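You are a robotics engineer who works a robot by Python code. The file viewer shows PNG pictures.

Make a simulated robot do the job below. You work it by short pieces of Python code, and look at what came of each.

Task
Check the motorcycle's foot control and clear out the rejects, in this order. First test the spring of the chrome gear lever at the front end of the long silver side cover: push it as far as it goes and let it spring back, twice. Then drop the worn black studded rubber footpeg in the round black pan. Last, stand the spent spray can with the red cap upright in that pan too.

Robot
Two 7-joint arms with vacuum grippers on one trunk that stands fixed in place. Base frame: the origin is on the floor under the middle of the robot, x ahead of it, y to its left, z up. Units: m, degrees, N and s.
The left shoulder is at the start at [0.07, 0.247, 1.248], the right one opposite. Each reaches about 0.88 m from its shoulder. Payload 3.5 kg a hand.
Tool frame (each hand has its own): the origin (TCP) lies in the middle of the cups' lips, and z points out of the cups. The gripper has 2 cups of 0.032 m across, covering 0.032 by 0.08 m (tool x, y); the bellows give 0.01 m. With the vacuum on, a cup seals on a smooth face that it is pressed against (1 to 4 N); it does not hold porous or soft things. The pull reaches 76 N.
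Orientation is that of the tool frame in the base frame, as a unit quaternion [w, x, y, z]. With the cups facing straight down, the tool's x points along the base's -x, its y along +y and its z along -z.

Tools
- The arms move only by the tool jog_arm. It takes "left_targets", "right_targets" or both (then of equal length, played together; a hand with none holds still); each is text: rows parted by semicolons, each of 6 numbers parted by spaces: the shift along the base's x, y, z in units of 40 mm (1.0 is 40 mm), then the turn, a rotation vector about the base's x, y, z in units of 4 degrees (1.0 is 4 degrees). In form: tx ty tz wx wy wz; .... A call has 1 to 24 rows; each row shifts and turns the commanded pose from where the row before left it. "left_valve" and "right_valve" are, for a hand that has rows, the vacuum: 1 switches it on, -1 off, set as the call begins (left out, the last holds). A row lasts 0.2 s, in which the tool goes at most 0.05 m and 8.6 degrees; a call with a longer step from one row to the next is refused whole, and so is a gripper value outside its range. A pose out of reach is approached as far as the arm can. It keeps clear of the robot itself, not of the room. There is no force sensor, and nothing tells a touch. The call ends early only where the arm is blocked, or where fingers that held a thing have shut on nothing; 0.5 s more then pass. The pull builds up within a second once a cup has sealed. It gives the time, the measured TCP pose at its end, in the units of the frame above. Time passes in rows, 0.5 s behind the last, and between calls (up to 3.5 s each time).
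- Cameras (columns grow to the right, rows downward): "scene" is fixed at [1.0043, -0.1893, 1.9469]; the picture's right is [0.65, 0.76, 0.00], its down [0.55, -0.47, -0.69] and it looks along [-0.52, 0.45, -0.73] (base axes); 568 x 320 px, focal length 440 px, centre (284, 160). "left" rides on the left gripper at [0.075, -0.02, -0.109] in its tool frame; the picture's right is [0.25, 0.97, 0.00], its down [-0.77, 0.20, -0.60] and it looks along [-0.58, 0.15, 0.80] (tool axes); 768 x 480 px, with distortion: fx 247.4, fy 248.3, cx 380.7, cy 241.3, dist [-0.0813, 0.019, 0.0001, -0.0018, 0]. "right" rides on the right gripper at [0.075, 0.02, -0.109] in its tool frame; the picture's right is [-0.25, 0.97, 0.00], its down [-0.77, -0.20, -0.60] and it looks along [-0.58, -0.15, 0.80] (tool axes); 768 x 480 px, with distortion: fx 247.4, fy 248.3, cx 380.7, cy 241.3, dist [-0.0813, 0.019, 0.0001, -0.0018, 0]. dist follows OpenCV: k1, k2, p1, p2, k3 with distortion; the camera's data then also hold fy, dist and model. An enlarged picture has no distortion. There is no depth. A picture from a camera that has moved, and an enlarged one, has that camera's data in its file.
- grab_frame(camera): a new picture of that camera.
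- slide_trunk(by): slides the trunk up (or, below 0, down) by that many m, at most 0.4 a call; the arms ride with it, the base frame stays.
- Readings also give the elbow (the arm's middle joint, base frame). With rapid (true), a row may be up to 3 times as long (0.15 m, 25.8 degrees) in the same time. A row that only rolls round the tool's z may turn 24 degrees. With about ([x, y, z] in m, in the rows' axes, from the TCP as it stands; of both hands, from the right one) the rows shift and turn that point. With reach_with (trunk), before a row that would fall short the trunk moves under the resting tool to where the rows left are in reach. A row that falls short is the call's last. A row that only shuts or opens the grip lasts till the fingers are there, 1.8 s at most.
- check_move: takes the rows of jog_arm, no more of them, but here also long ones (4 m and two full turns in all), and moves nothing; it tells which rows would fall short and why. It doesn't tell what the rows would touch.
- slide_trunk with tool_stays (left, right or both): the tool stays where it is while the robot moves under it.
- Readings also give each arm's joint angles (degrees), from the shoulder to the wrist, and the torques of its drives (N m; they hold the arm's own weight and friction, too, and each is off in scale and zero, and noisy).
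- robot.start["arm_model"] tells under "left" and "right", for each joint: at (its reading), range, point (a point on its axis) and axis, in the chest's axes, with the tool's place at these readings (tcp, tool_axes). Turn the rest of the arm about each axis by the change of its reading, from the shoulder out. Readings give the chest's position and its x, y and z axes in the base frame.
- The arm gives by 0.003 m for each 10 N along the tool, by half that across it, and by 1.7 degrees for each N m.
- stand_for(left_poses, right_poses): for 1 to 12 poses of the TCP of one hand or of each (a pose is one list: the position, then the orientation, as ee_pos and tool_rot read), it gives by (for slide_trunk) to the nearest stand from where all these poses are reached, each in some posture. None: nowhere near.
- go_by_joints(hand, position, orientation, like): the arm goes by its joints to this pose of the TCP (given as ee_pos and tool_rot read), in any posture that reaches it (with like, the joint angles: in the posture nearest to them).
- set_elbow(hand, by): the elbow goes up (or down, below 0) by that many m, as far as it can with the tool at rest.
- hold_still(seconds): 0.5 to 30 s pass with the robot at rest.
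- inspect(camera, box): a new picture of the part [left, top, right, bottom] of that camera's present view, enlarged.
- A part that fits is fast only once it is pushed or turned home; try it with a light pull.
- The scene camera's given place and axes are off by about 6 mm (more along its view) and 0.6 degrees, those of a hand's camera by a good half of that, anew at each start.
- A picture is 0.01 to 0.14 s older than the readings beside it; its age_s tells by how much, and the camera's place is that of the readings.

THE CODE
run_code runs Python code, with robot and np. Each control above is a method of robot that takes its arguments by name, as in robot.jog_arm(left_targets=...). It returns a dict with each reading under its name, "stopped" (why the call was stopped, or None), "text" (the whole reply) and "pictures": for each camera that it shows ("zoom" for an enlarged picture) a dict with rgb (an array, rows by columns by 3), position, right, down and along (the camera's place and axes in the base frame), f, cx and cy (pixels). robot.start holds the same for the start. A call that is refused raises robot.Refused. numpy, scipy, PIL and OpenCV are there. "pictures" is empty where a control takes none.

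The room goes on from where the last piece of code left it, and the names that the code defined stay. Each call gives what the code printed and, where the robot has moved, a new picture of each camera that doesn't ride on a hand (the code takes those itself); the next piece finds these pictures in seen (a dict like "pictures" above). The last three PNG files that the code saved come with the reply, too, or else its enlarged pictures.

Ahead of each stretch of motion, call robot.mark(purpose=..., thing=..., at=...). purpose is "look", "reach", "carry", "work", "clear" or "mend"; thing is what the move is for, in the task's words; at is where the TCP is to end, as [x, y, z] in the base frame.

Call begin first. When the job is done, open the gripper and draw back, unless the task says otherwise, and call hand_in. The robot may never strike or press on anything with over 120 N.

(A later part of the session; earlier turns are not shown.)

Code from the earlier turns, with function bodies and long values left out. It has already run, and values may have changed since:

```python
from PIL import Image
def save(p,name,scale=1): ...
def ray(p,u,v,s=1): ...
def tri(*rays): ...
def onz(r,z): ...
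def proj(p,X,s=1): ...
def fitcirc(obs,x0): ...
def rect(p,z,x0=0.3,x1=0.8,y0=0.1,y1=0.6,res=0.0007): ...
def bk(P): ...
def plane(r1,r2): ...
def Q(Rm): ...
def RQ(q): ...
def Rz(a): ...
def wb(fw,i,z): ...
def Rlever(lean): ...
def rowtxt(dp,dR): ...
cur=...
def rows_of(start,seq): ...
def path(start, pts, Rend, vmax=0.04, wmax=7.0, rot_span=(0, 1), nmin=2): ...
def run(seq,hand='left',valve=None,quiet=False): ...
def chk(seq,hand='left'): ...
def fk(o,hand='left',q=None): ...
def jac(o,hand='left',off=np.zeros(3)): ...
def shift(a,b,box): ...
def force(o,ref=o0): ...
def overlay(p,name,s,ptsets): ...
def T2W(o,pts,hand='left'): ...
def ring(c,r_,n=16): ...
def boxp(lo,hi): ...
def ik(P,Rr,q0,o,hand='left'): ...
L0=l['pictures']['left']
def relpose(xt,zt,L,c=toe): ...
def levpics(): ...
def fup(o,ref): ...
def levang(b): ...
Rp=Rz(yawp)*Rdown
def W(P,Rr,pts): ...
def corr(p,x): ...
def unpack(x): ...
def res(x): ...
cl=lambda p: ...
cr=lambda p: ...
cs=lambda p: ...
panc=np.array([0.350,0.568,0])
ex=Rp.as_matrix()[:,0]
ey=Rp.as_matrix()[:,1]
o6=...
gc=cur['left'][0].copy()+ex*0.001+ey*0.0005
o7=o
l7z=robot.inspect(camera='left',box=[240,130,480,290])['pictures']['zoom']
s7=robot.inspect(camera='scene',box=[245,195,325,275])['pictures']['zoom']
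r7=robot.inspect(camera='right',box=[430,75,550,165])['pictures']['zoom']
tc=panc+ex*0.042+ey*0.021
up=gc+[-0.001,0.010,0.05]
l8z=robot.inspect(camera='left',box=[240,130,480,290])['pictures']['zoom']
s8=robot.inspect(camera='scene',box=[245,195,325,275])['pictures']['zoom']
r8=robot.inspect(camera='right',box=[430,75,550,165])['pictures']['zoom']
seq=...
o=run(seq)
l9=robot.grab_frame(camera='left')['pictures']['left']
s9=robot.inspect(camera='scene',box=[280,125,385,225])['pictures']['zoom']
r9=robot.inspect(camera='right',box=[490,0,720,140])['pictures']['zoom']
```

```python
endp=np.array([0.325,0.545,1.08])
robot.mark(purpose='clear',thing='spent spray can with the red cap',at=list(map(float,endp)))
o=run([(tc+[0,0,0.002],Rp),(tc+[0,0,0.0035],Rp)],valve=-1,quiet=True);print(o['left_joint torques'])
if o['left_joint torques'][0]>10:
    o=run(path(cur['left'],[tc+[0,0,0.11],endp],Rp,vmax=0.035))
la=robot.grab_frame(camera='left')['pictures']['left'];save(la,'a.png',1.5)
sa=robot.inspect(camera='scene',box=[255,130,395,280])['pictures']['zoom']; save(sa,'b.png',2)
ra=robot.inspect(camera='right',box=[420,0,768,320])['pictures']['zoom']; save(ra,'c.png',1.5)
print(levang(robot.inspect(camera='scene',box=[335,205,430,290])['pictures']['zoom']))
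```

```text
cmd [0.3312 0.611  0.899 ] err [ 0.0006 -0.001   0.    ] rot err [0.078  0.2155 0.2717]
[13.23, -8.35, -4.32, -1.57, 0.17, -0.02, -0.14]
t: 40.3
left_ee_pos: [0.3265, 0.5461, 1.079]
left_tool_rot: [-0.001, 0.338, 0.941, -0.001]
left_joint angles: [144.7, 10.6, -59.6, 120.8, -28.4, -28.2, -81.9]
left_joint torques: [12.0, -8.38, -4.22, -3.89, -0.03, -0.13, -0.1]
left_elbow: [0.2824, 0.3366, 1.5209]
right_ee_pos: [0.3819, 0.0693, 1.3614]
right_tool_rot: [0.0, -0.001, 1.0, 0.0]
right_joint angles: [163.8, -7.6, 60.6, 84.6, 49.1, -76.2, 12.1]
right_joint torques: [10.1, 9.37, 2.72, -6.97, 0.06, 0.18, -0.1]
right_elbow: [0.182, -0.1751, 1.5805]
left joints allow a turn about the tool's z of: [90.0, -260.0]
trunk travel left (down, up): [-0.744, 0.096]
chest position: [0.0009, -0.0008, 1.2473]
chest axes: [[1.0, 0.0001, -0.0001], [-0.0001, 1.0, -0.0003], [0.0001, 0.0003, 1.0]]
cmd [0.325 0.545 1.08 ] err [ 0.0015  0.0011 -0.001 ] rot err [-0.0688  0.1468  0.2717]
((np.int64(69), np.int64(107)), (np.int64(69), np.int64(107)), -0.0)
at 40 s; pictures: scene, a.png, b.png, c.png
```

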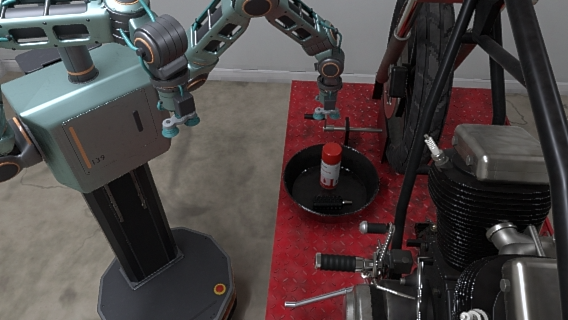

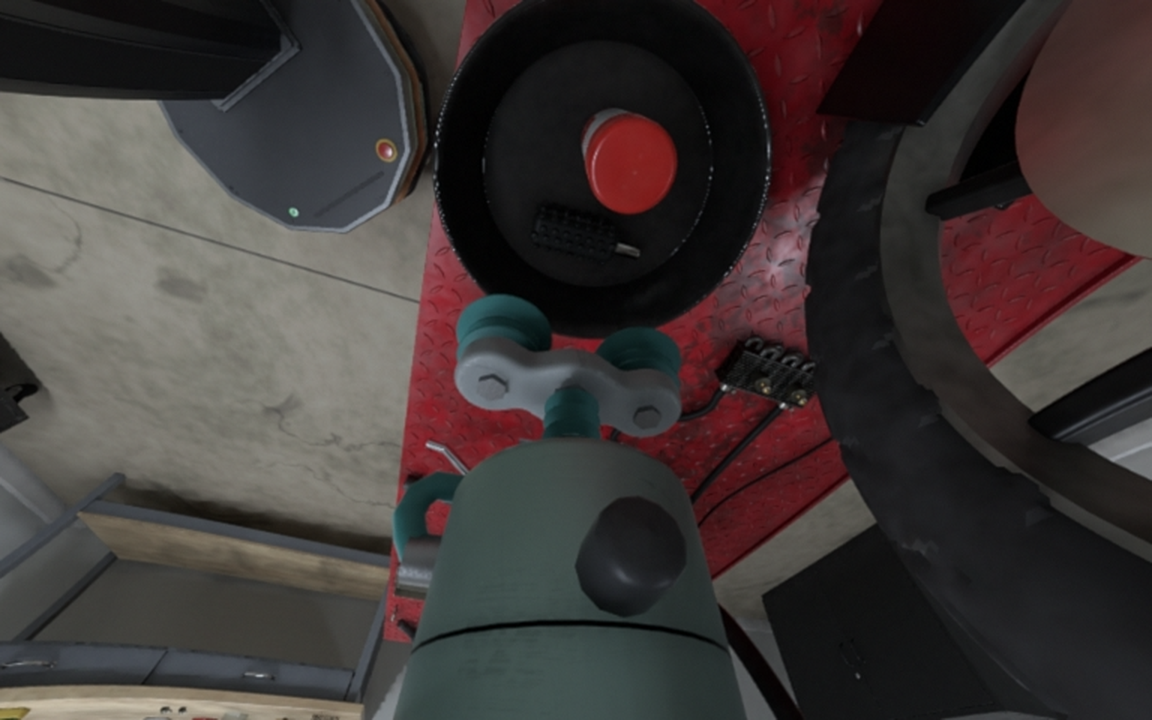

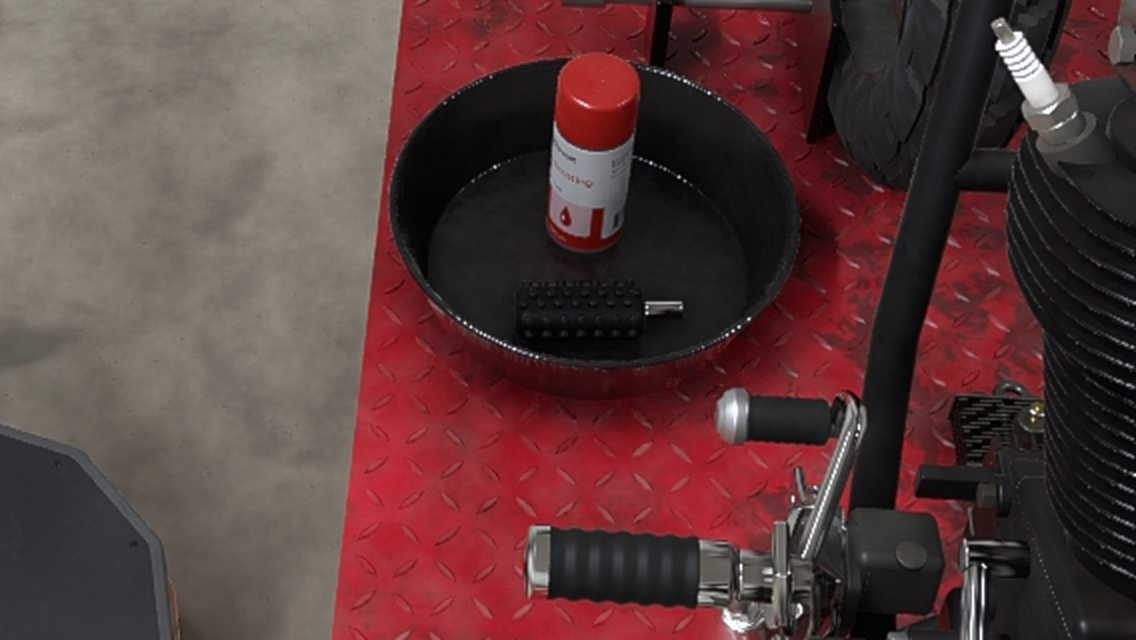

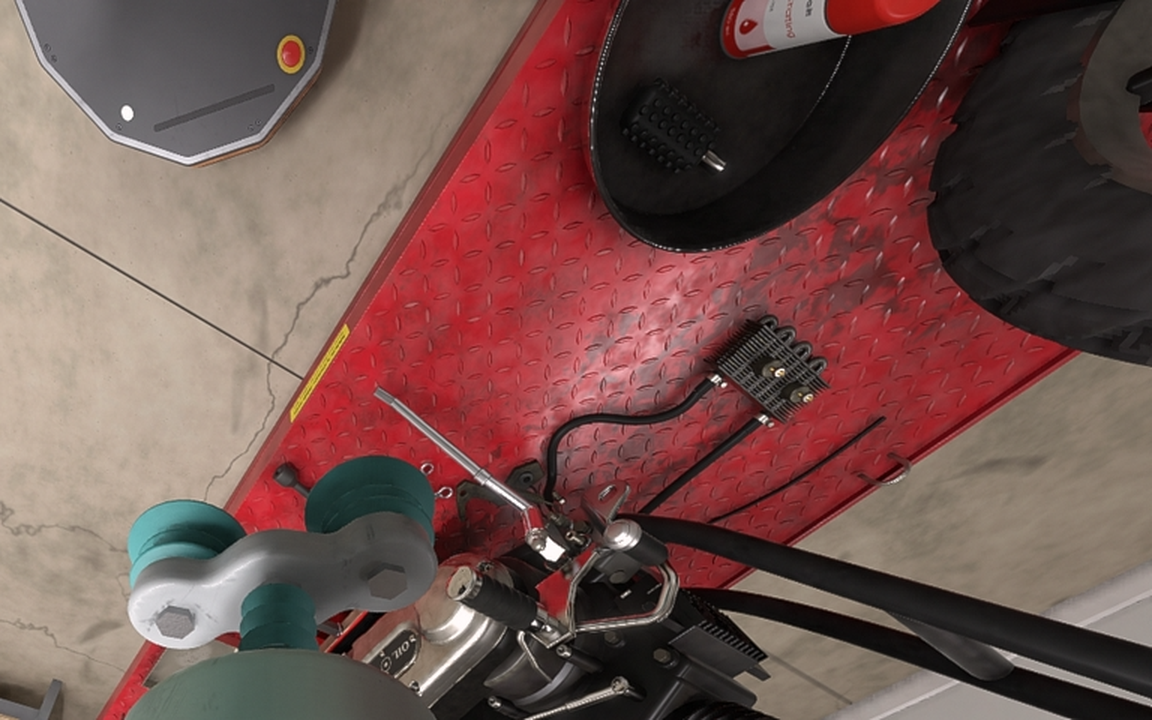

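```python
e=robot.grab_frame(camera='scene')['pictures']['scene']
s0=robot.start['pictures']['scene']
Image.fromarray(np.hstack([s0['rgb'][60:,250:],e['rgb'][60:,250:]])).resize((1272,520),Image.LANCZOS).save('a.png')
save(robot.inspect(camera='left',box=[240,385,320,440])['pictures']['zoom'],'b.png',1)
print(onz(ray(cl(L0),85,280),0.735))
```

```text
[ 1.461  -0.6529  0.735 ]
at 40 s; pictures: a.png, b.png
```

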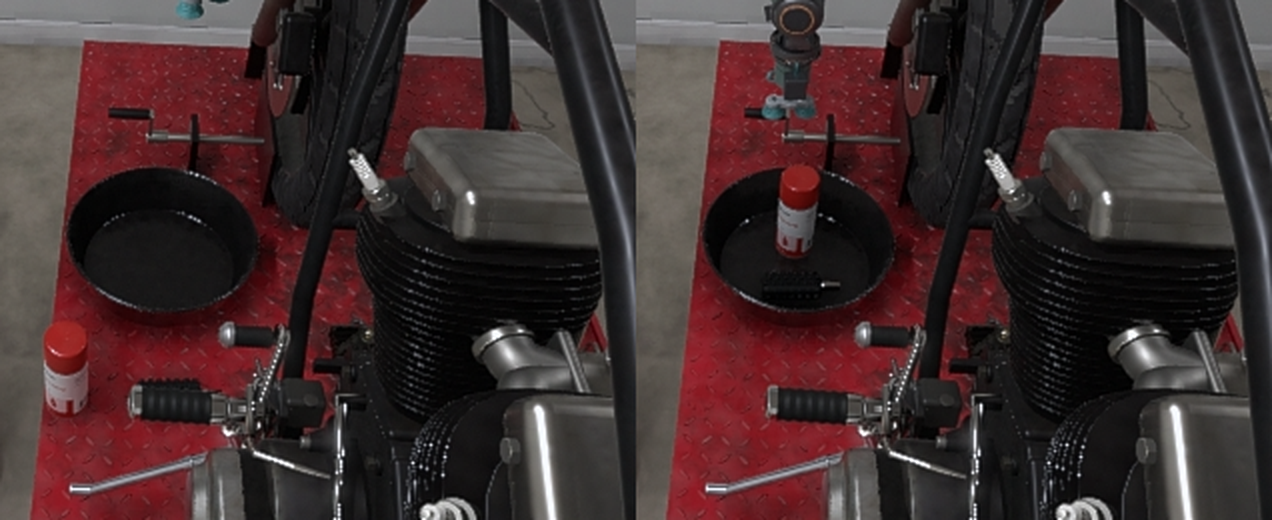

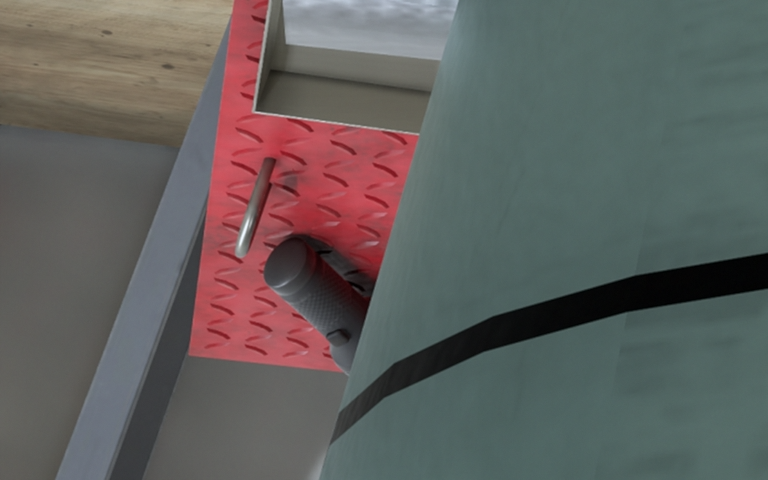

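Request:
hand_in()

```text
Handed in.
```

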